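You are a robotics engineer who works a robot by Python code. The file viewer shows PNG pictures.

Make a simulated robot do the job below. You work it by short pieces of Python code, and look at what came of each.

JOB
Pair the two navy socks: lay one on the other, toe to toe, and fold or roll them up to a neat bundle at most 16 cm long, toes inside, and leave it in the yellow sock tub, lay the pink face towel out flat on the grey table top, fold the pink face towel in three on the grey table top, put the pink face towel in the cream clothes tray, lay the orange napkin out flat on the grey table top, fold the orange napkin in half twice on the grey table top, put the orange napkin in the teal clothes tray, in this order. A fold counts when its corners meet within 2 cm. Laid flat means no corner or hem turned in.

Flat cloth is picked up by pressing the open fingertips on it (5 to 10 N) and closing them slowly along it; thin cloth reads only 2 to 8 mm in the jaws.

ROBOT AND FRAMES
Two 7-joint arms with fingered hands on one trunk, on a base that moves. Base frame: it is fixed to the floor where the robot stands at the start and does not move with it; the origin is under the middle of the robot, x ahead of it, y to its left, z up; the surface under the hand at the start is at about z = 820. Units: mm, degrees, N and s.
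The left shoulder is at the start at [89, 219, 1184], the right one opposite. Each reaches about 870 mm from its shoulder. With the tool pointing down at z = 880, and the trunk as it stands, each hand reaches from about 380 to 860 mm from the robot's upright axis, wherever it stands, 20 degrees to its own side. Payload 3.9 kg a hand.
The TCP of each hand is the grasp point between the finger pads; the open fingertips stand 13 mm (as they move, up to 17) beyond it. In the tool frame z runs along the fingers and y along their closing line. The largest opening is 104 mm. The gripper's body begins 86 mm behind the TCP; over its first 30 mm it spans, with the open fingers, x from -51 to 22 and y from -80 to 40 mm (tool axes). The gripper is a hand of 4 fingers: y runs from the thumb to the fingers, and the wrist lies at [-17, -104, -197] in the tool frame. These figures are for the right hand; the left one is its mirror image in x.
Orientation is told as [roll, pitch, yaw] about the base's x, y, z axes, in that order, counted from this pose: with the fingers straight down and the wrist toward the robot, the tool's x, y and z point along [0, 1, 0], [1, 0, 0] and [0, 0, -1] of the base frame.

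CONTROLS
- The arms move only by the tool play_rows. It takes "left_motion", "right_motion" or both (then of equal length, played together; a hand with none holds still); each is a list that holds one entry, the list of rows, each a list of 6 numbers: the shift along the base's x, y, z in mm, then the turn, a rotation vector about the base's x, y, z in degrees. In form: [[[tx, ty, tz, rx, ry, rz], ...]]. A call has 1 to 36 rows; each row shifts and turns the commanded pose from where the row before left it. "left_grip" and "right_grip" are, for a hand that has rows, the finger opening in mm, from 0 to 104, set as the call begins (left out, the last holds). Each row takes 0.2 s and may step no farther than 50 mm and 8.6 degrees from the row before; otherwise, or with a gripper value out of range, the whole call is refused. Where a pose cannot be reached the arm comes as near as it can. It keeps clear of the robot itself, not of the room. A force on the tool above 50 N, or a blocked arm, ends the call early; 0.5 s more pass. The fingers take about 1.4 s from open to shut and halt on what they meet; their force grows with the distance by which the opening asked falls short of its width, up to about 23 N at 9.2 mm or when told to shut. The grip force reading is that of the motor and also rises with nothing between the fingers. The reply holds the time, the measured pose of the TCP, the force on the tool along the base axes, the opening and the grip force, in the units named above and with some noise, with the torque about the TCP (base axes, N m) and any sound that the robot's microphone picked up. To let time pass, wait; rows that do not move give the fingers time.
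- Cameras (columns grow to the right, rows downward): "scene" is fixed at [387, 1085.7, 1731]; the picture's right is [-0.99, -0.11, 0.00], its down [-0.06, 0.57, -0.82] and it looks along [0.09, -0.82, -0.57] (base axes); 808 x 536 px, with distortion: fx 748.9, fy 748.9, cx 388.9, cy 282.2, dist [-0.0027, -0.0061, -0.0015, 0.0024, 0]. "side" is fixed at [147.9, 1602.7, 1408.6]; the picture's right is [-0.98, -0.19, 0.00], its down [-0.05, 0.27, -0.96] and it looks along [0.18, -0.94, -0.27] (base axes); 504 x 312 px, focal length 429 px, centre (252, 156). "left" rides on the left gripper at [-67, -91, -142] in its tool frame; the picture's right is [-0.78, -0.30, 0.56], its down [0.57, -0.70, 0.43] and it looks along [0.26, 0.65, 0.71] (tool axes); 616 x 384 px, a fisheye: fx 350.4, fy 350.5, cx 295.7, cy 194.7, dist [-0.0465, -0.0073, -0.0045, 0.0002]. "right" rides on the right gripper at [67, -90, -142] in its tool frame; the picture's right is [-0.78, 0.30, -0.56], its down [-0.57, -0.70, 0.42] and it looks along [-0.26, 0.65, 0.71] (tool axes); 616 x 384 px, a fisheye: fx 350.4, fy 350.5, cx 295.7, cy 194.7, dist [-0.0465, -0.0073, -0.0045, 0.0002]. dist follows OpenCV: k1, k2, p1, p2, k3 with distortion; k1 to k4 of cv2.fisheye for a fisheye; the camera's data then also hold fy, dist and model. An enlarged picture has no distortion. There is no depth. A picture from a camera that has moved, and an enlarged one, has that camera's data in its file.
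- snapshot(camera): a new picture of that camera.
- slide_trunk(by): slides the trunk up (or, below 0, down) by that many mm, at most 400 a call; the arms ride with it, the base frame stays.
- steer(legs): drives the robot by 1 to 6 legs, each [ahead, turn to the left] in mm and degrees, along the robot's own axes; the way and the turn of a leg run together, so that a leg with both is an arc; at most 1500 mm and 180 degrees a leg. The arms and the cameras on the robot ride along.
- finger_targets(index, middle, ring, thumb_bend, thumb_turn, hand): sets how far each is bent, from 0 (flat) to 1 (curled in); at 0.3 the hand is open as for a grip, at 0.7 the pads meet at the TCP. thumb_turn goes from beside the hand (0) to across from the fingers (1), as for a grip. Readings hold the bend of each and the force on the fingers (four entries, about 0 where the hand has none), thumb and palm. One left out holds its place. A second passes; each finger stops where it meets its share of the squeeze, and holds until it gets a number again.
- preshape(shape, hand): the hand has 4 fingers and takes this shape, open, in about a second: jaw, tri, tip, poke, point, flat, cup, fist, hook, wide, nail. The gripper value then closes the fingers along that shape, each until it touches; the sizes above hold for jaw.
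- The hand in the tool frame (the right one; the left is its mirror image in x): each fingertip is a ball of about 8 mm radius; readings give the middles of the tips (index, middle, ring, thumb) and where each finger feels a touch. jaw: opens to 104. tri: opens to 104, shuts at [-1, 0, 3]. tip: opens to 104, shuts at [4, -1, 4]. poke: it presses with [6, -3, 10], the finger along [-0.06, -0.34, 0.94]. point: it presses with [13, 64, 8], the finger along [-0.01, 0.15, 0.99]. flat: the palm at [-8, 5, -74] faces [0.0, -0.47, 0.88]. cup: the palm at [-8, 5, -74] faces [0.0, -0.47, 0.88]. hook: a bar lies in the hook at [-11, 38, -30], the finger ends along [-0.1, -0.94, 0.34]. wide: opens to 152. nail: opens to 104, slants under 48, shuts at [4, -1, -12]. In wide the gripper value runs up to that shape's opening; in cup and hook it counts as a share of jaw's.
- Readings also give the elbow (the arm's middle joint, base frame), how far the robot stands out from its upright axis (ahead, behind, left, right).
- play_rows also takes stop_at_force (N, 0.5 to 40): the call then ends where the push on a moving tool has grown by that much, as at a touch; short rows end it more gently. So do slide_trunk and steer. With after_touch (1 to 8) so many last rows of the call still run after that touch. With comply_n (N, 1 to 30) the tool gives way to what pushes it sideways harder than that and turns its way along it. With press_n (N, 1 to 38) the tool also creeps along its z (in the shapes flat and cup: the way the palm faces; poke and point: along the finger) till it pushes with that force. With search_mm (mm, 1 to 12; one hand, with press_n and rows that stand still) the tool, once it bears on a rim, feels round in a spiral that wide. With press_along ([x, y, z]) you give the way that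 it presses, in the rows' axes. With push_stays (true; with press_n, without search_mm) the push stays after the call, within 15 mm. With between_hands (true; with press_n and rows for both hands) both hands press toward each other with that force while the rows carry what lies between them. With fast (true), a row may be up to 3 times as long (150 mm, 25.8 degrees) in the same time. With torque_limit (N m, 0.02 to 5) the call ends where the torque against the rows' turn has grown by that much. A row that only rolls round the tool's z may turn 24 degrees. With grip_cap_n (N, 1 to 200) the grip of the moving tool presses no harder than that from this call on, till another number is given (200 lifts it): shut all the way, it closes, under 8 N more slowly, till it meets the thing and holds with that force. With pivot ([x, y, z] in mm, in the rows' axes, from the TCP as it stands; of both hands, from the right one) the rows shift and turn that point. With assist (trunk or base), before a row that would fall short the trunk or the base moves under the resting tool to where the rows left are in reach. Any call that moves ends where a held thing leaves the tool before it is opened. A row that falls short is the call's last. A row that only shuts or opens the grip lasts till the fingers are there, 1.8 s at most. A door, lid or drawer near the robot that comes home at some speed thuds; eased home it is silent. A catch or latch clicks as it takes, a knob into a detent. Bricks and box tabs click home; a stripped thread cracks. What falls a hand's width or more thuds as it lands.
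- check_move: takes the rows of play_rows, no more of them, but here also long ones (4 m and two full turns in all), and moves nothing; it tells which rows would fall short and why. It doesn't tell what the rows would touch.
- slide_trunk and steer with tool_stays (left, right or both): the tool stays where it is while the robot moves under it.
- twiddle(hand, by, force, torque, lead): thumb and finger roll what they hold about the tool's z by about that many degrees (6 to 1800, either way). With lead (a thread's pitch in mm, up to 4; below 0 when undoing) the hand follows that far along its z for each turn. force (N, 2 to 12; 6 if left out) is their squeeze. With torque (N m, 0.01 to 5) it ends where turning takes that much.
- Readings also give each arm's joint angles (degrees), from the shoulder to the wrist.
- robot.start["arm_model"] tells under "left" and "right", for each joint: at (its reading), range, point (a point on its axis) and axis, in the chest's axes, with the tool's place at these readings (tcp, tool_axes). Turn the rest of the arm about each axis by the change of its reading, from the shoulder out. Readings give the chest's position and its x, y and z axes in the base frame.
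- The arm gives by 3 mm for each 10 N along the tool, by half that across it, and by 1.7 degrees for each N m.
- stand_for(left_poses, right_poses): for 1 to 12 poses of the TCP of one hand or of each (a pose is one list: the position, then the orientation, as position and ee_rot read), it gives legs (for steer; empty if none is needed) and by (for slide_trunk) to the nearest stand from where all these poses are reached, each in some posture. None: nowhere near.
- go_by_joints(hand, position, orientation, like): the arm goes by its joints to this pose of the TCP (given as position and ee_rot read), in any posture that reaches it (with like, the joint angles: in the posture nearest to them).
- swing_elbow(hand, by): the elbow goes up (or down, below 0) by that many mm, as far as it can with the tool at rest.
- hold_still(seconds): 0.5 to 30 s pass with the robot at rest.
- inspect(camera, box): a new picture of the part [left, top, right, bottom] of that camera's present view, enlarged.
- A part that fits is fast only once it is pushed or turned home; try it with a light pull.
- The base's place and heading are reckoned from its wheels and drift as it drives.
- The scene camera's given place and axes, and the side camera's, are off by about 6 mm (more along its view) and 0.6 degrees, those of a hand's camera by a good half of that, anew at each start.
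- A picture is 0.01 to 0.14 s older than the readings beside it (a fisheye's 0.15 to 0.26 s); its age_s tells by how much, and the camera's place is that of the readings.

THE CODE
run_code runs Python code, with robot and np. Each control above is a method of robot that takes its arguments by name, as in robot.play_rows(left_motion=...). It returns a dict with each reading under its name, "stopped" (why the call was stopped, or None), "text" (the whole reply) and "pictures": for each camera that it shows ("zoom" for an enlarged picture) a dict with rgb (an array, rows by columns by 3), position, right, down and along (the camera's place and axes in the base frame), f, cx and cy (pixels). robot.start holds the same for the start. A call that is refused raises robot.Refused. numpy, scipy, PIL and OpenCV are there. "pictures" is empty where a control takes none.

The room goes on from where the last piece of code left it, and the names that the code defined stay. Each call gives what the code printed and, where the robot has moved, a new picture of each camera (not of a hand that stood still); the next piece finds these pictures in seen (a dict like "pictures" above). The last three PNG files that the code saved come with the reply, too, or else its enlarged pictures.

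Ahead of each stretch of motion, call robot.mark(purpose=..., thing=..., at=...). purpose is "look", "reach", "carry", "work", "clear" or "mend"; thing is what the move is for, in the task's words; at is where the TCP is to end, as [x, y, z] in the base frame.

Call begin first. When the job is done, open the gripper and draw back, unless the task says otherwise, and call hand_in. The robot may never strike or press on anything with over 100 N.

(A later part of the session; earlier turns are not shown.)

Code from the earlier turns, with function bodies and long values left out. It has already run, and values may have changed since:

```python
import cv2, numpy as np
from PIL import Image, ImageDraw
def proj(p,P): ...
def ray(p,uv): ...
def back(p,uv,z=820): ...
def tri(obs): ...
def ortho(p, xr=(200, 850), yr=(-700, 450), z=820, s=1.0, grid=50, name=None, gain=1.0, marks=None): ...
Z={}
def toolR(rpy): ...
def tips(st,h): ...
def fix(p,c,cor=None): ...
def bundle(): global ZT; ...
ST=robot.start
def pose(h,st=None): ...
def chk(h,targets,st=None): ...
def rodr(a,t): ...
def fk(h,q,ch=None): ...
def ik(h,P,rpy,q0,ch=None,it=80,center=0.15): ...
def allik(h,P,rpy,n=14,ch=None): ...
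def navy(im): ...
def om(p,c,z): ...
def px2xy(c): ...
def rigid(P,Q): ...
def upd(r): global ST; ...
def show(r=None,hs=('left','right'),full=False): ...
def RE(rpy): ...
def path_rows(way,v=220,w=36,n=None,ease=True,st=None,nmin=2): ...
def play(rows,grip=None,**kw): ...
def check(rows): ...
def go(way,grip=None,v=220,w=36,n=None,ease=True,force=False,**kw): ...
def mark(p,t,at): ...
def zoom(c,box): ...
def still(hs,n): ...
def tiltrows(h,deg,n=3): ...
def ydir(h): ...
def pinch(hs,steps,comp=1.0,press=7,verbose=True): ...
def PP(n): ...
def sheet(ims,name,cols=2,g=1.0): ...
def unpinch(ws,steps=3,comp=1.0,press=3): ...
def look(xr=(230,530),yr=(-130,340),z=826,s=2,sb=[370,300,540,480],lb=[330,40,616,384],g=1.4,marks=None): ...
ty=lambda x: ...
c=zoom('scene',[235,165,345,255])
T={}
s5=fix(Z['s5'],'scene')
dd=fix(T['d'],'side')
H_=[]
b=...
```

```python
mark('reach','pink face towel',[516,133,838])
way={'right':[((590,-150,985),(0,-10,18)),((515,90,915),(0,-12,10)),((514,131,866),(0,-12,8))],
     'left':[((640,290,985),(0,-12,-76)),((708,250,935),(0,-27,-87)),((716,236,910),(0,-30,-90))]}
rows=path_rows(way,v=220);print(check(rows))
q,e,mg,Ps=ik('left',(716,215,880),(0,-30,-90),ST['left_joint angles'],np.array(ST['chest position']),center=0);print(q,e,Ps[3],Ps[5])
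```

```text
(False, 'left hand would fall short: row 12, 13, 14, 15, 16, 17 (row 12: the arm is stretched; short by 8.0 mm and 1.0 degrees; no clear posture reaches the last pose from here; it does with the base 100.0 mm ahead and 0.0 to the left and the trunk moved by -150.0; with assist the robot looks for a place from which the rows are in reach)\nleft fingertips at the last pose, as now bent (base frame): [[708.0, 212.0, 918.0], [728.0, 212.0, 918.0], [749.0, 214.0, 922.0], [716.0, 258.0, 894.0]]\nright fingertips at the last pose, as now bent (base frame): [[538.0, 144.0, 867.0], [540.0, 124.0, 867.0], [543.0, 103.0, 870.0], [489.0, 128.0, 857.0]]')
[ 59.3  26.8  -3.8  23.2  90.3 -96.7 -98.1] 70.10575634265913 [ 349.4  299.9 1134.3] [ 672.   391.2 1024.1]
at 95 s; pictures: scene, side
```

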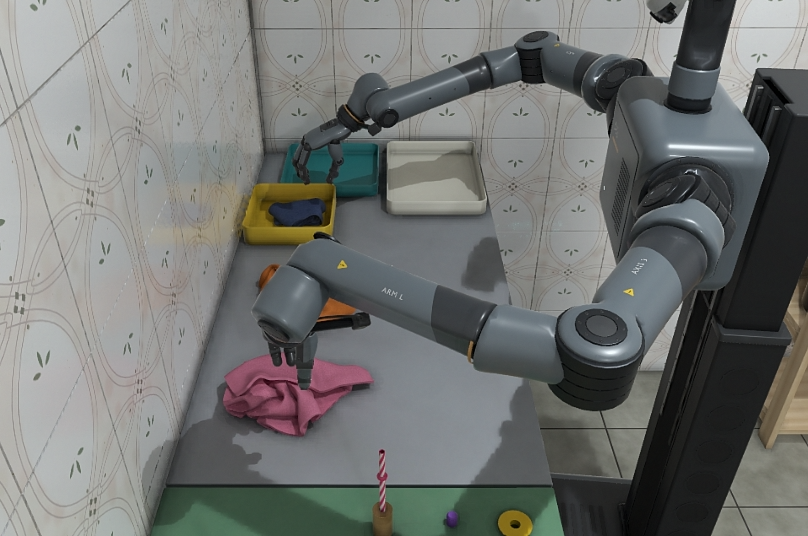

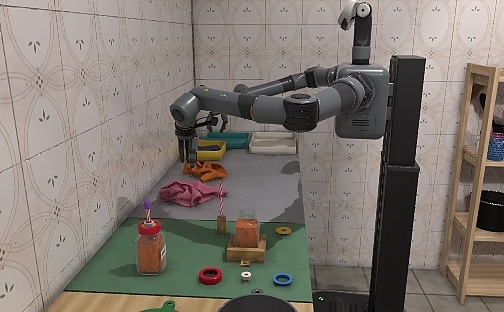

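```python
way={'right':[((590,-150,985),(0,-10,18)),((515,90,915),(0,-12,10)),((514,131,866),(0,-12,8))],
     'left':[((640,285,985),(0,-12,-68)),((690,250,945),(0,-27,-64)),((700,236,920),(0,-30,-62))]}
r=go(way,grip={'left':44,'right':38},v=220);show(full=True)
T['l2']=zoom('left',[220,150,440,370]);T['r2']=zoom('right',[170,130,400,360]);T['s3']=zoom('scene',[212,345,302,425])
def overlay(p,cam,pts,g=1.2,sc=1):
    q=fix(p,cam);im=np.clip(255*(p['rgb']/255.)**(1/g),0,255).astype(np.uint8);I=Image.fromarray(im);D=ImageDraw.Draw(I)
    for k,P in enumerate(pts):
        u,v=proj(q,P);D.ellipse([u-3,v-3,u+3,v+3],outline='lime');D.text((u+5,v-5),str(k),fill='lime')
    return np.array(I)
sheet([overlay(T['l2'],'left',H_),overlay(T['r2'],'right',H_),overlay(T['s3'],'scene',H_)],'a.png')
```

```text
t 98.4 stopped: None
  left [702.3, 237.7, 918.8] [0.4, -29.7, -61.8] F [-1.2, -0.1, -0.9] w 42.8 gf 0.1 ff [0.1, 0.0, 0.1, 0.0, 0.1, 0.1]
     q [44.3, 47.1, -31.0, 57.8, 121.6, -57.9, -75.7] elbow [284.7, 397.1, 1111.0] tips [[-8.6, 29.9, 3.8], [11.4, 30.4, 3.7], [31.2, 30.3, 0.3], [-0.3, -31.4, 2.7]]
  right [513.8, 133.3, 866.0] [0.2, -12.1, 7.7] F [0.2, 0.0, 0.6] w 38.6 gf 0.0 ff [0.1, 0.0, 0.0, 0.0, 0.0, 0.0]
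     q [50.4, 17.2, -82.6, 96.0, 1.1, -78.9, 90.8] elbow [307.8, -247.1, 1051.2] tips [[9.3, 27.2, 4.2], [-10.6, 27.0, 4.5], [-32.0, 26.9, 1.0], [-0.5, -27.7, 3.0]]
at 98 s; pictures: scene, right, left, side, a.png
```

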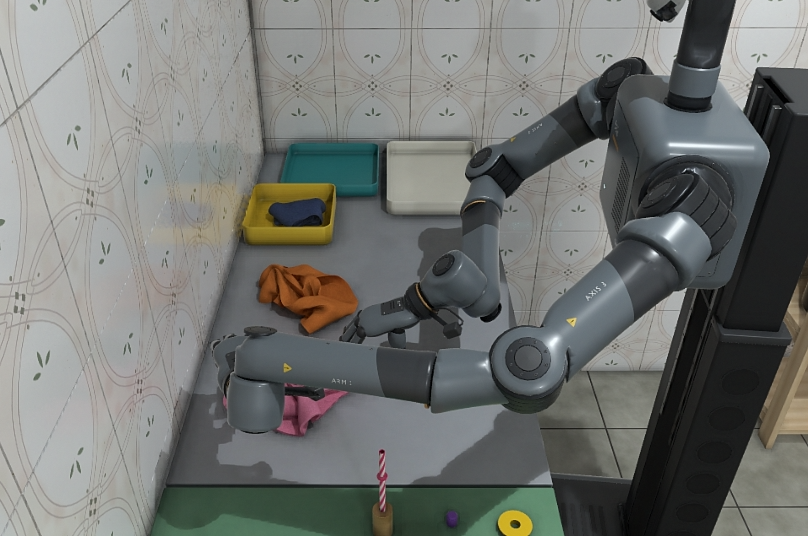

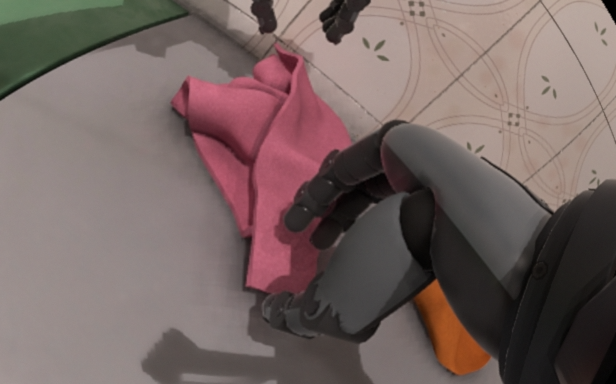

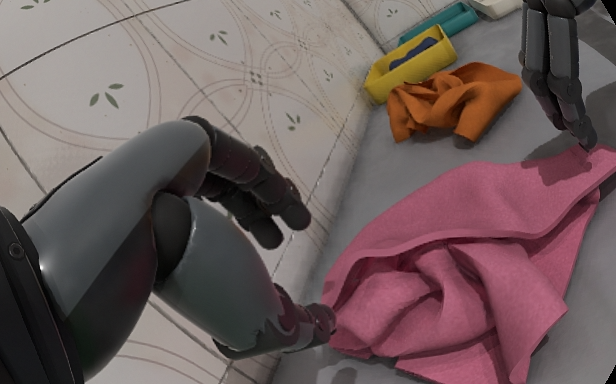

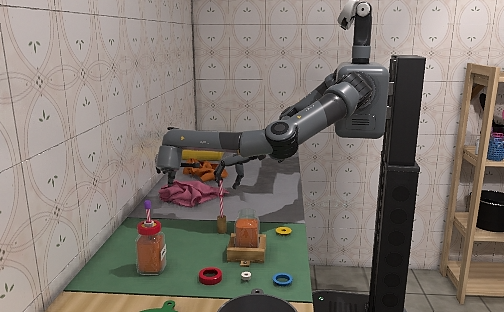

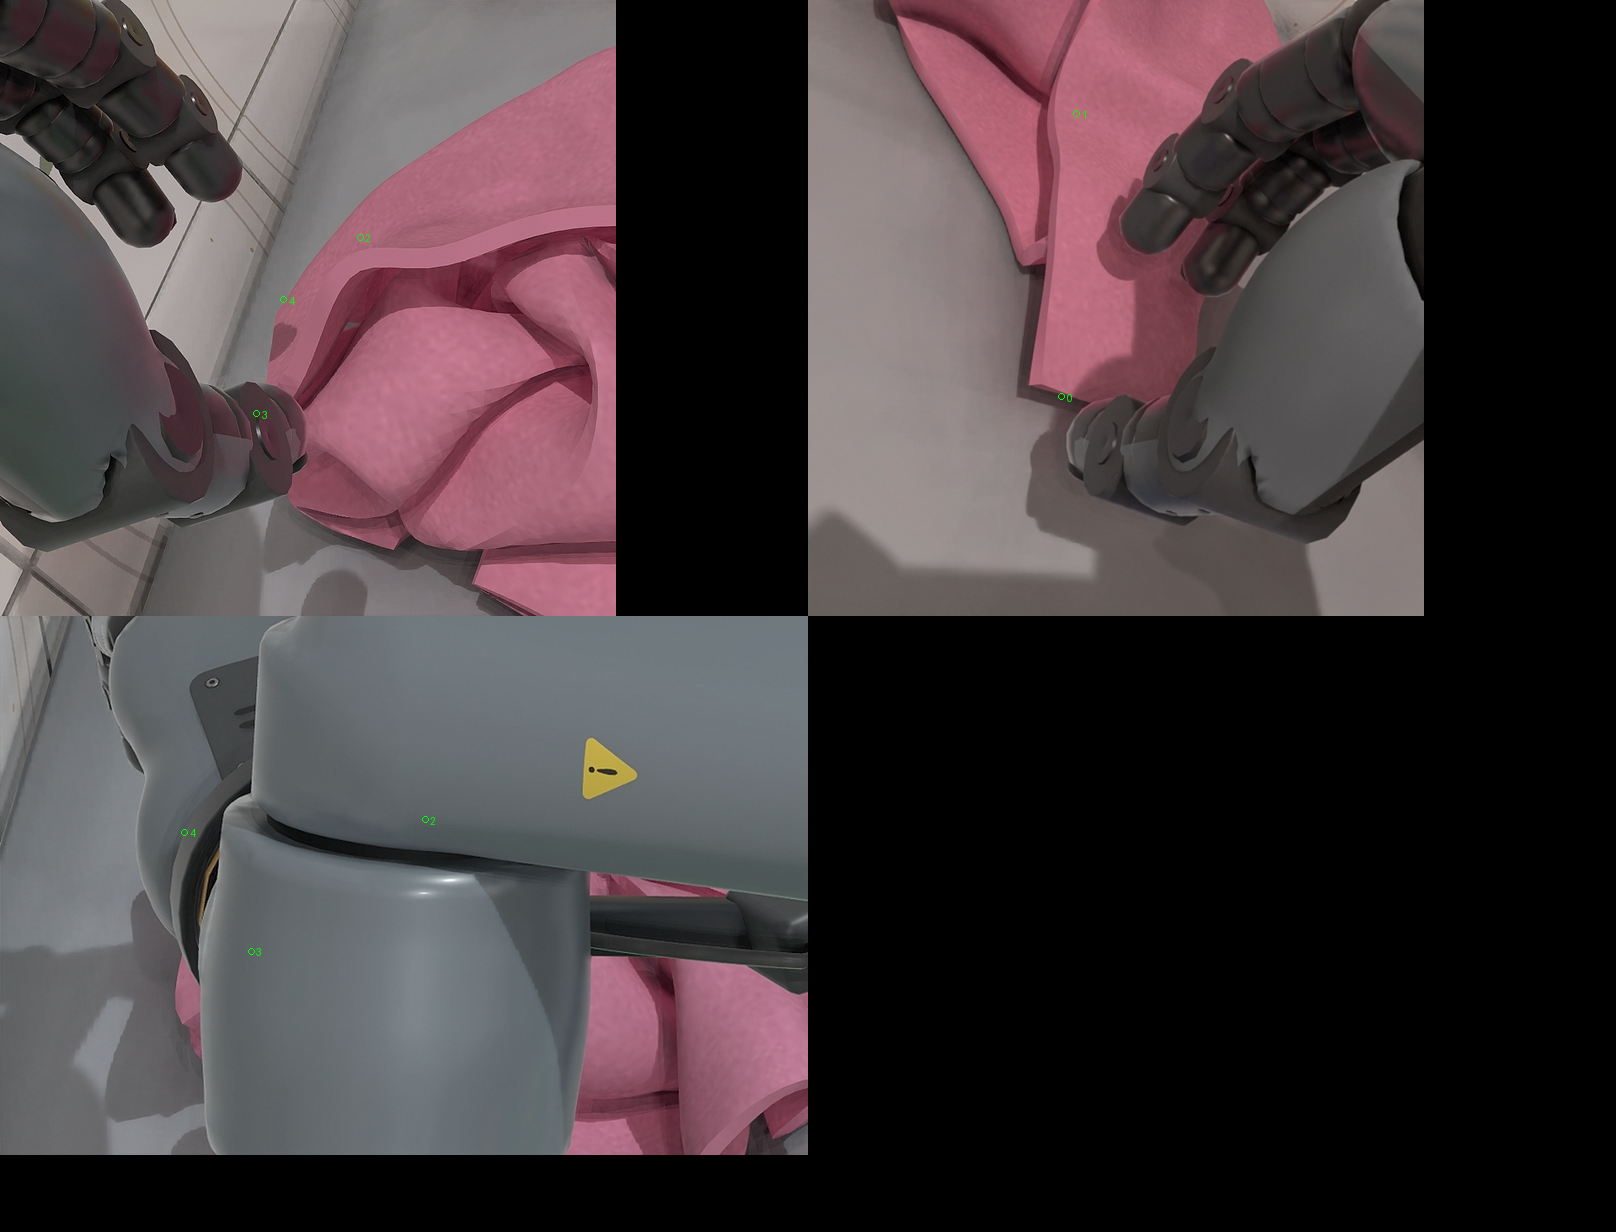

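```python
T['r3']=zoom('right',[225,0,345,110]);T['d3']=zoom('side',[152,165,200,203])
print('C1',tri([(fix(T['r2'],'right'),(234,383)),(fix(T['l'],'left'),(528,128)),(s5,(731,206))]))
print('C1',tri([(fix(T['l'],'left'),(528,128)),(s5,(731,206)),(dd,(462,151))]))
print('C1',tri([(fix(T['r2'],'right'),(234,383)),(s5,(731,206)),(dd,(462,151))]))
print('C2',tri([(fix(T['s2'],'scene'),(272,321)),(fix(T['d2'],'side'),(281*504/808,190*312/500))]))
print('arch',tri([(fix(T['s2'],'scene'),(476,167)),(fix(T['d2'],'side'),(470*504/808,86*312/500)),(fix(T['l2'],'left'),(358,248))]))
sheet([T['r3']['rgb'],cv2.resize(T['d3']['rgb'],(808,500),interpolation=cv2.INTER_CUBIC)],'a.png',g=1.3)
```

```text
C1 (array([505.5, 141.8, 841.5]), [np.float64(2.998793963689485), np.float64(2.297912397801641), np.float64(1.770246732059836)])
C1 (array([506.3, 137.7, 838.8]), [np.float64(1.642952353288025), np.float64(1.2105294452136468), np.float64(0.49086770000311447)])
C1 (array([504.2, 142.8, 841.6]), [np.float64(1.810813873633931), np.float64(2.3266874181475616), np.float64(0.7445925572710242)])
C2 (array([717. , 242.4, 884.2]), [np.float64(0.67293166390329), np.float64(0.6729316639033186)])
arch (array([683.1, 213.6, 900.2]), [np.float64(1.4069224719300633), np.float64(0.4502028025570739), np.float64(1.361798612937364)])
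at 98 s; pictures: a.png
```

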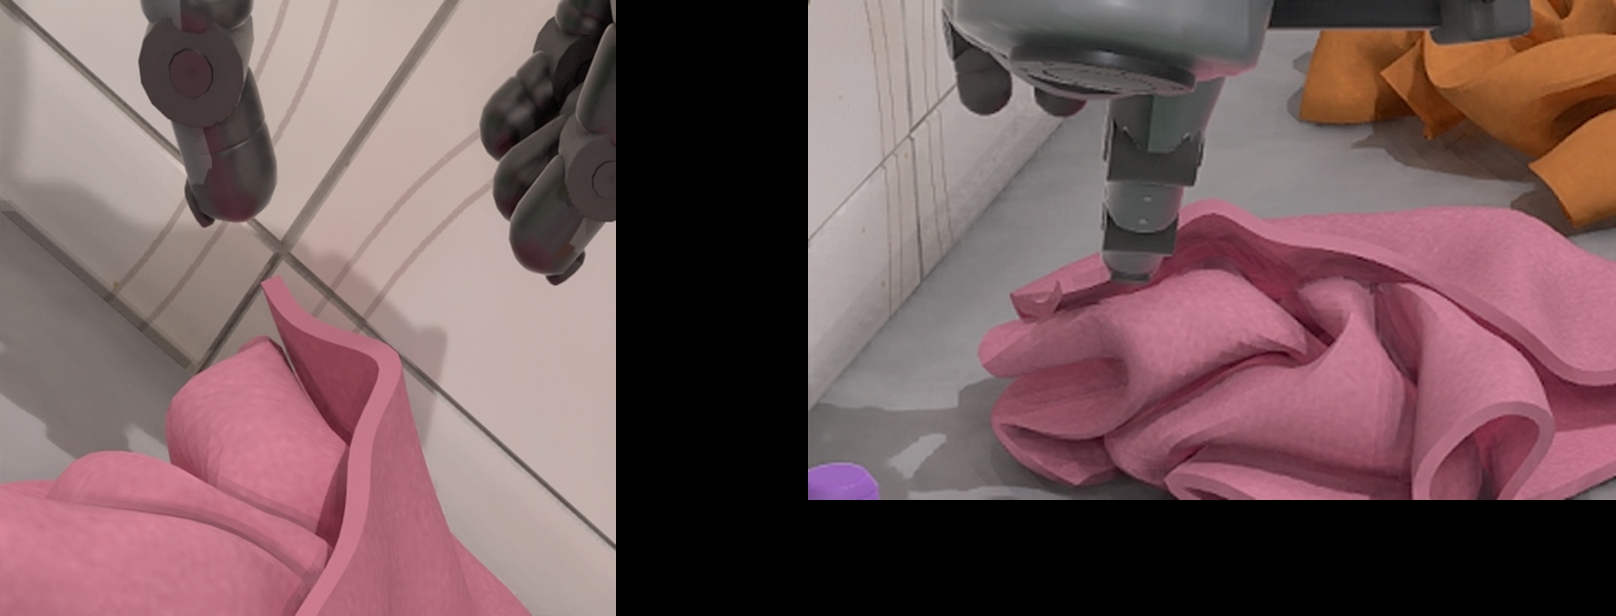

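```python
r3=fix(T['r3'],'right');s2=fix(T['s2'],'scene');d3=fix(T['d3'],'side');l2=fix(T['l2'],'left')
tl=tips(ST,'left');print(tl);print(proj(r3,tl),proj(d3,tl)*808/504)
C2,e=tri([(r3,(276,280)),(s2,(272,321)),(d3,(250*504/808,281*504/808))]);print('C2',C2,e)
print('C2 b',tri([(r3,(276,280)),(s2,(272,321))]))
print('arch',tri([(r3,(398,355)),(s2,(476,167)),(l2,(358,248))]))
print('roll tip',tri([(r3,(265,338)),(s2,(172,405))]))
print('thumb',tri([(r3,(240,183)),(d3,(325*504/808,250*504/808))]))
```

```text
[[707.9 209.1 930.3]
 [725.7 218.2 930.7]
 [742.3 229.2 933.7]
 [689.8 260.4 900.9]]
[[564.2 230. ]
 [547.8 185.9]
 [533.4 128.4]
 [241.3 175.9]] [[319.8  85.2]
 [245.7  89.9]
 [172.3  87.9]
 [319.5 252.4]]
C2 [715.2 247.5 885.8] [np.float64(3.142461793322177), np.float64(2.5580424718764037), np.float64(0.6286224335606134)]
C2 b (array([715.3, 247.5, 885.3]), [np.float64(2.843301335578508), np.float64(2.843301335578536)])
arch (array([681.7, 215.7, 900.7]), [np.float64(1.857275890957925), np.float64(2.346703164168059), np.float64(0.5410585926066381)])
roll tip (array([738.4, 248.5, 864.4]), [np.float64(0.24163665024405873), np.float64(0.24163665024418063)])
thumb (array([688.5, 259.4, 900.7]), [np.float64(0.5682471281225383), np.float64(0.5682471281223588)])
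at 98 s; pictures: none, as the robot has not moved
```

```python
def tcp_for(h,idx,P,rpy,st=None):
    st=st or ST
    t=np.array(st[h+'_fingertips'])[idx]
    if t.ndim>1: t=t.mean(0)
    return np.array(P,float)-toolR(rpy)@t
def straw_clear(q,ch):
    p,R,Ps,A=fk('left',q,ch);best=1e9
    for a,b in((Ps[3],Ps[4]),(Ps[4],Ps[5]),(Ps[5],Ps[6])):
        for s in np.linspace(0,1,40):
            X=a+(b-a)*s;best=min(best,np.linalg.norm(X-[459,430,min(X[2],988)]))
    return best
ch=np.array(ST['chest position']);print('now',straw_clear(ST['left_joint angles'],ch),fk('left',ST['left_joint angles'],ch)[2][3:])
rp=(0,-30,-60)
P1=tcp_for('left',3,(698,246,870),rp);P2=tcp_for('left',3,(706,232,868),rp)
q,e,mg,Ps=ik('left',P2,rp,ST['left_joint angles'],ch,center=0);print(P1,P2,e,'then',straw_clear(q,ch),Ps[3:])
sdp=fix(robot.snapshot(camera='side')['pictures']['side'],'side');dv=ray(sdp,(221,151));print(sdp['position']+dv*(400-sdp['position'][1])/dv[1])
```

```text
now 92.2155518666376 [[ 281.9  397.6 1114.2]
 [ 393.   410.6 1097.4]
 [ 625.6  412.3 1039.6]
 [ 649.7  368.  1017.9]]
[711.2 223.8 888. ] [719.2 209.8 886. ] 2.2595986440285642e-13 then 88.03485948132877 [[ 302.3  363.1 1104.8]
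 [ 411.5  377.2 1078.7]
 [ 639.3  381.6 1004.1]
 [ 664.6  337.8  982.6]]
[ 464.8  400.  1070.7]
at 98 s; pictures: none, as the robot has not moved
```

```python
mark('reach','pink face towel',P2)
r=go({'left':[(P1+[-1,2,14],rp),(P1,rp),((P1+P2)/2,rp)]},v=45);show(hs=('left',));print(tips(ST,'left'))
a=zoom('right',[225,0,345,110]);b=zoom('left',[220,150,440,370])
sheet([a['rgb'],b['rgb']],'a.png',g=1.3)
```

```text
t 100.2 stopped: None
  left [713.4, 217.1, 886.8] [-0.4, -29.9, -59.9] F [-0.1, 0.0, -0.6] w 42.9 gf 0.0 ff [0.1, 0.0, 0.0, 0.0, 0.0, 0.0]
[[719.9 188.7 898.5]
 [737.4 198.4 898.7]
 [753.7 209.8 901.5]
 [700.1 239.3 868.8]]
at 100 s; pictures: scene, left, side, a.png
```

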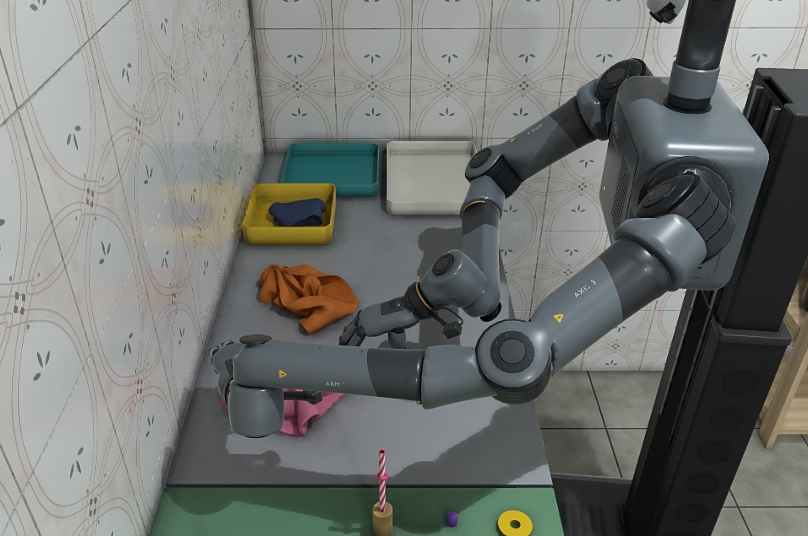

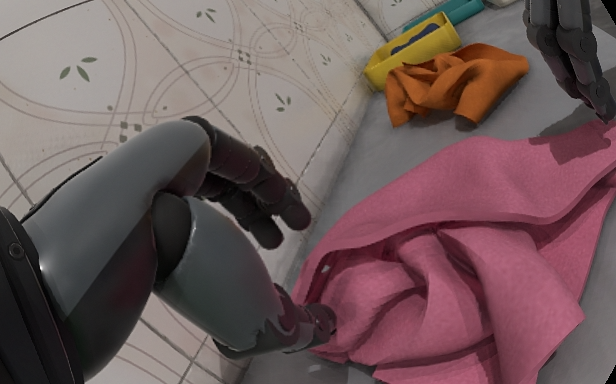

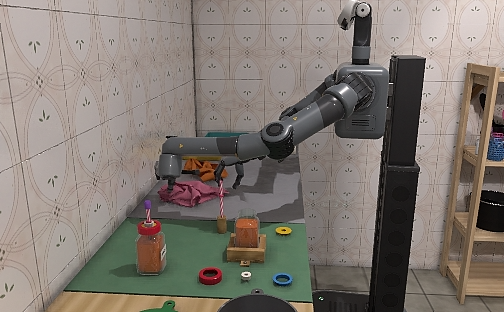

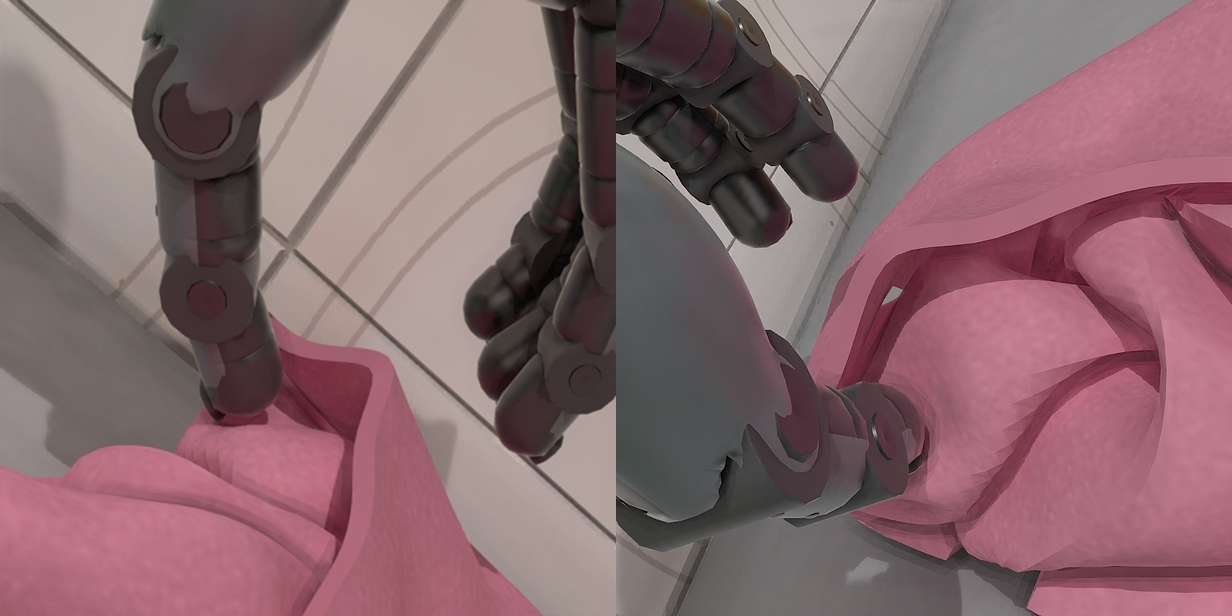

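```python
rp=(0,-28,-60)
P2=tcp_for('left',3,(707,229,865.5),rp)
r=go({'left':[(P2,rp)]},n=3)
a0=zoom('right',[225,0,345,110])
def close_shift(shifts,n=3,wait=5,grip=0,**kw):
    rows={h:np.vstack([np.tile(np.concatenate([np.array(s)/n,[0,0,0]]),(n,1)),np.zeros((wait,6))]) for h,s in shifts.items()}
    return play(rows,grip={h:grip for h in shifts},**kw)
mark('work','pink face towel',P2-20*toolR(rp)[:,1])
r=close_shift({'left':-19*toolR(rp)[:,1]});show(hs=('left',),full=True);print(tips(ST,'left'))
a=zoom('right',[225,0,345,110]);b=zoom('left',[220,150,440,370])
sheet([a0['rgb'],a['rgb'],b['rgb']],'a.png',g=1.3)
```

```text
t 103.4 stopped: None
  left [712.1, 219.6, 873.9] [0.4, -28.1, -60.4] F [-0.7, -0.7, -0.1] w 0.0 gf 19.8 ff [0.0, 0.0, 0.0, 0.0, 0.0, 0.0]
     q [46.3, 41.3, -33.5, 50.2, 120.0, -55.3, -79.2] elbow [298.6, 368.8, 1102.8] tips [[-7.1, 4.3, 3.7], [10.9, 3.7, 6.2], [29.5, 0.8, 1.1], [-0.3, -13.0, 4.2]]
[[708.7 211.3 872.6]
 [724.7 219.7 870.2]
 [738.3 233.2 873.5]
 [707.2 227.7 864.1]]
at 104 s; pictures: scene, left, side, a.png
```

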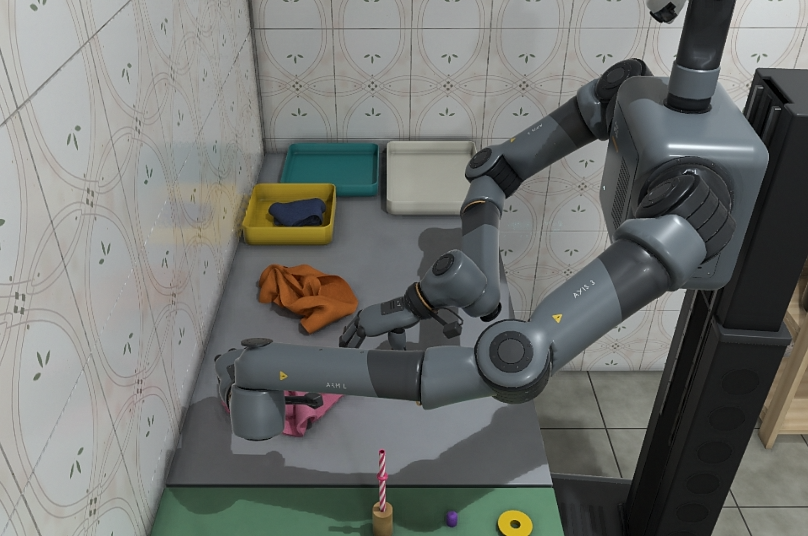

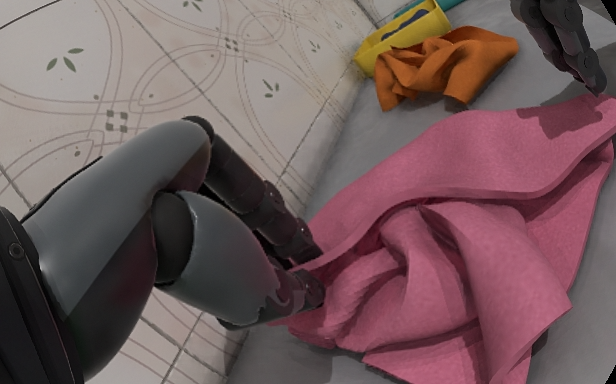

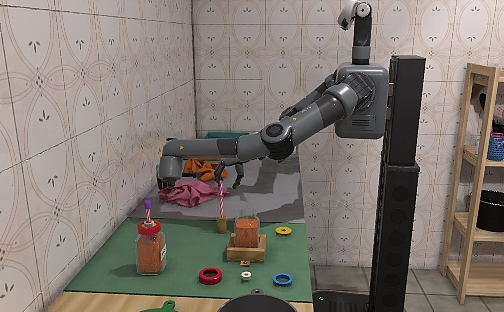

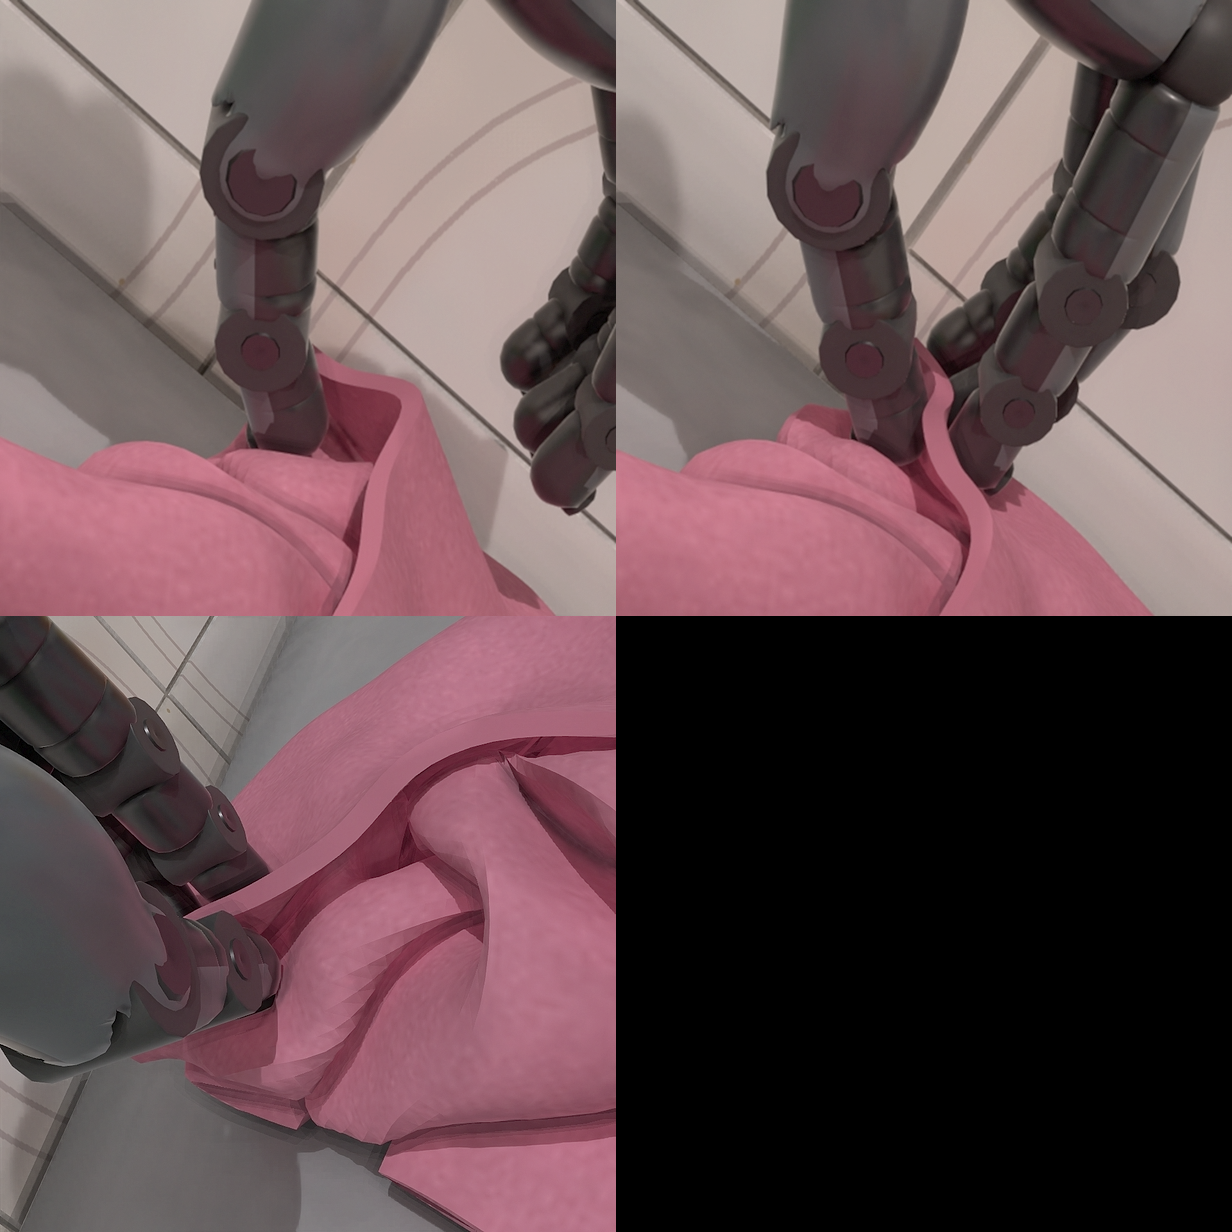

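```python
rp=(0,-12,8)
P=tcp_for('right',3,(490,132,831),rp)
mark('reach','pink face towel',P)
r=go({'right':[(P,rp)]},v=50);show(hs=('right',));print(tips(ST,'right'))
a0=zoom('right',[170,150,380,360]);b0=zoom('left',[520,40,616,220])
sheet([a0['rgb'],b0['rgb']],'a.png',g=1.3)
```

```text
t 104.7 stopped: None
  right [515.9, 136.6, 839.0] [0.3, -12.2, 7.9] F [-0.1, 0.0, 1.3] w 38.6 gf 0.0 ff [0.0, 0.0, 0.0, 0.1, 1.1, 0.0]
[[540.6 149.7 840.3]
 [544.4 129.9 840.3]
 [546.6 108.6 843.5]
 [489.8 132.5 830.2]]
at 105 s; pictures: scene, right, side, a.png
```

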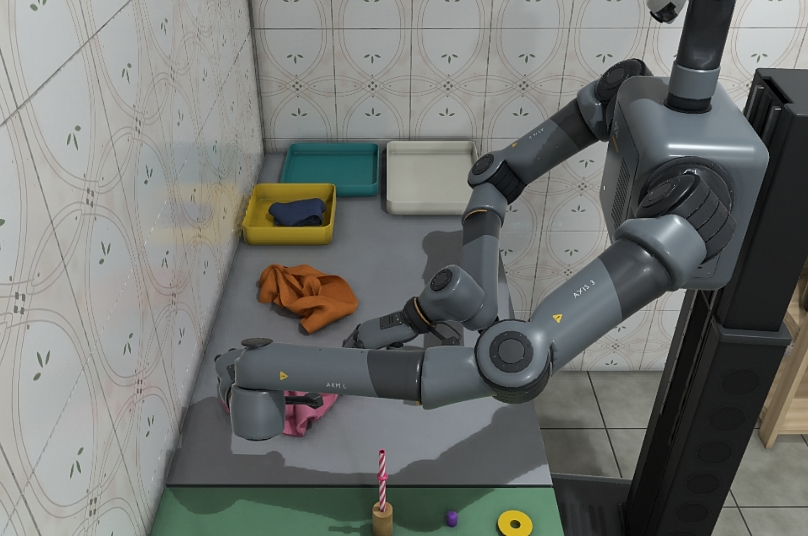

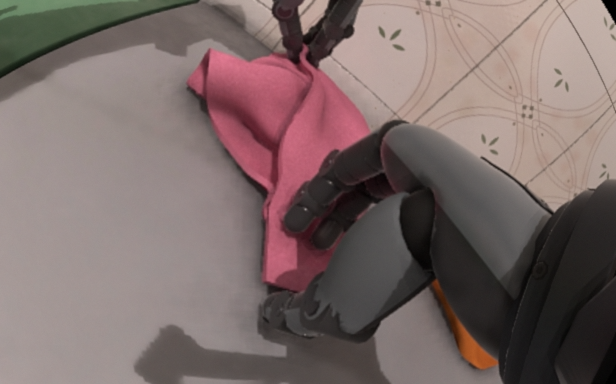

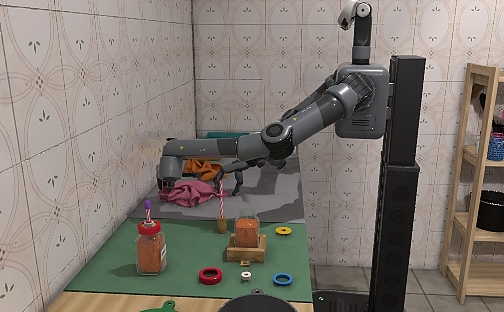

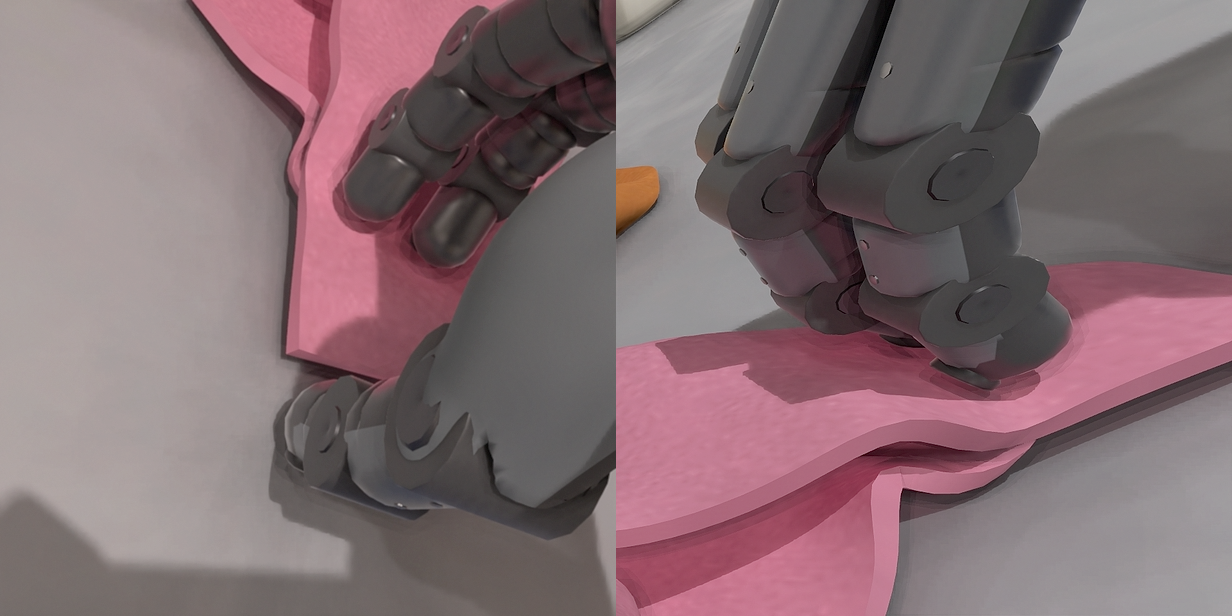

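```python
rp=(0,-20,8)
P=tcp_for('right',3,(494,134,830.8),rp)
mark('work','pink face towel',P+[11,1.5,-5])
r=go({'right':[(P,rp)]},n=2,ease=False)
a0=zoom('right',[170,150,380,360])
r=close_shift({'right':[10,1.4,-5]});show(hs=('right',),full=True);print(tips(ST,'right'))
a=zoom('right',[170,150,380,360]);b=zoom('left',[520,40,616,220])
sheet([a0['rgb'],a['rgb'],b['rgb']],'a.png',g=1.3)
```

```text
t 107.6 stopped: None
  right [527.5, 139.5, 839.1] [-0.5, -19.9, 8.0] F [0.3, -0.2, 2.8] w 0.0 gf 0.6 ff [0.0, 0.0, 0.1, 0.0, 0.2, 0.1]
     q [49.2, 14.6, -87.4, 87.8, -9.7, -74.5, 97.4] elbow [303.4, -233.8, 1042.2] tips [[7.6, 5.9, 5.1], [-10.5, 6.8, 5.0], [-28.4, 0.6, 1.9], [0.5, -13.0, 3.2]]
[[533.7 148.  836.3]
 [537.  130.2 836.8]
 [532.6 111.5 837.8]
 [516.4 138.4 831.7]]
at 108 s; pictures: scene, right, side, a.png
```

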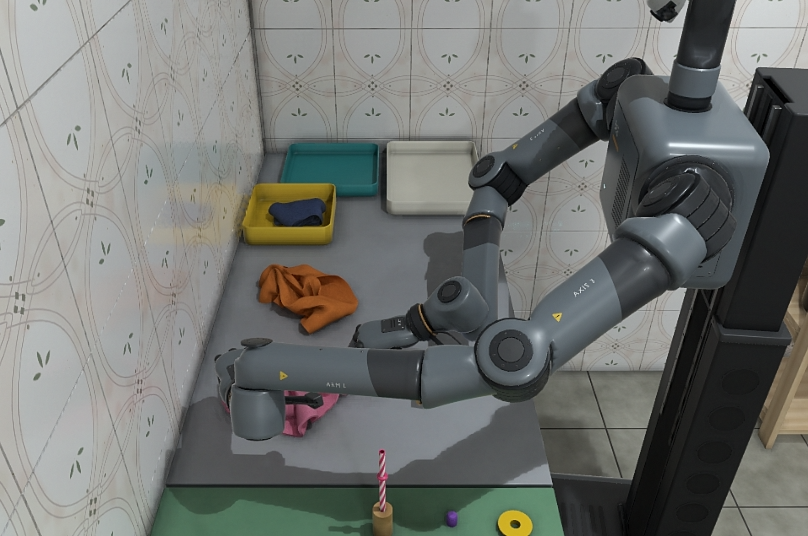

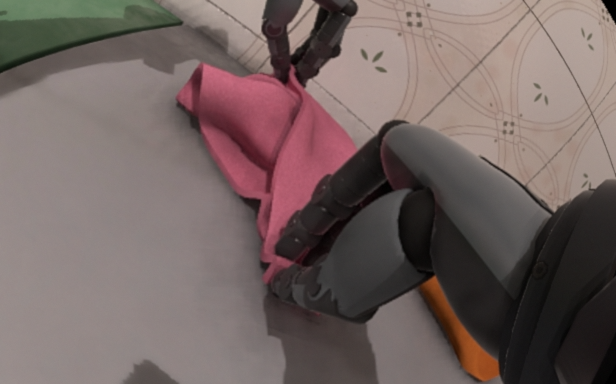

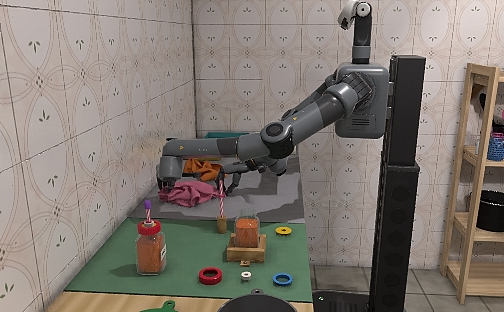

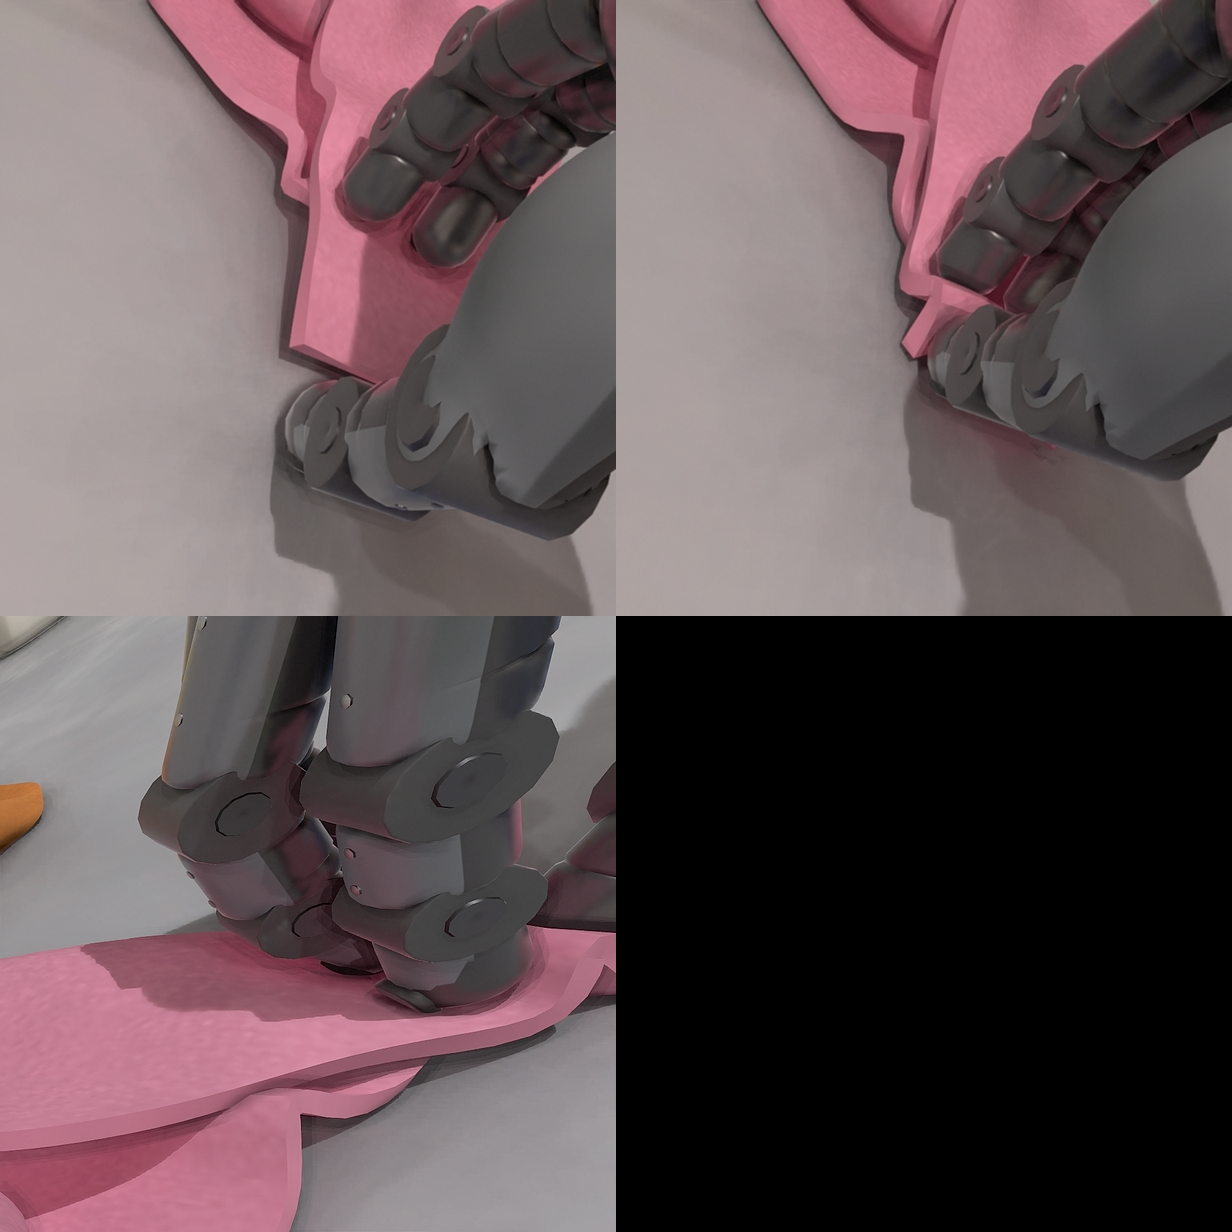

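```python
r=play(still(('right',),2),grip={'right':0});show(full=True)
pl=np.array(ST['left_position']);pr=np.array(ST['right_position'])
mark('work','pink face towel',[640,300,1130])
r=go({'left':[(pl+[-2,0,38],None)],'right':[(pr+[3,0,45],None)]},v=60);show(full=True)
a=zoom('right',[150,0,400,370]);b=zoom('left',[230,60,616,384])
sheet([a['rgb'],b['rgb']],'a.png',g=1.3)
```

```text
t 108.5 stopped: None
  left [711.9, 219.5, 874.1] [0.5, -28.1, -60.4] F [0.9, -0.2, -0.4] w 0.0 gf 22.6 ff [0.0, 0.0, 0.1, 0.0, 0.0, 0.0]
     q [46.4, 41.1, -33.5, 49.7, 120.0, -55.4, -79.5] elbow [297.6, 366.7, 1101.6] tips [[-7.7, 2.5, 4.2], [11.8, 2.9, 5.3], [29.5, 0.8, 1.1], [-0.8, -12.1, 4.3]]
  right [527.5, 139.6, 839.2] [-0.5, -19.9, 8.0] F [-0.2, 0.0, 2.6] w 0.0 gf 23.3 ff [0.0, 0.1, 0.0, 0.1, 0.0, 0.0]
     q [49.2, 14.6, -87.4, 87.8, -9.7, -74.5, 97.4] elbow [303.4, -233.8, 1042.2] tips [[7.4, 3.4, 3.9], [-10.5, 4.7, 5.4], [-28.4, 0.6, 1.9], [0.6, -10.6, 4.6]]
t 110.0 stopped: None
  left [711.0, 219.6, 912.3] [0.5, -28.1, -60.4] F [0.6, -0.4, 0.6] w 0.0 gf 23.0 ff [0.0, 0.0, 0.0, 0.0, 0.0, 0.0]
     q [45.4, 46.0, -33.9, 59.2, 119.2, -53.7, -72.3] elbow [287.0, 389.8, 1114.1] tips [[-7.7, 2.5, 4.2], [11.8, 2.9, 5.3], [29.5, 0.8, 1.1], [-0.9, -11.3, 4.2]]
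  right [532.3, 137.6, 882.8] [-0.5, -19.8, 8.0] F [-0.1, -0.4, -1.0] w 0.0 gf 22.7 ff [0.0, 0.1, 0.0, 0.0, 0.1, 0.1]
     q [51.4, 16.4, -83.9, 93.8, -6.2, -78.3, 93.3] elbow [310.0, -243.5, 1053.4] tips [[7.8, 3.2, 4.2], [-10.5, 4.7, 5.4], [-28.4, 0.6, 1.9], [0.6, -10.6, 4.6]]
at 110 s; pictures: scene, right, left, side, a.png
```

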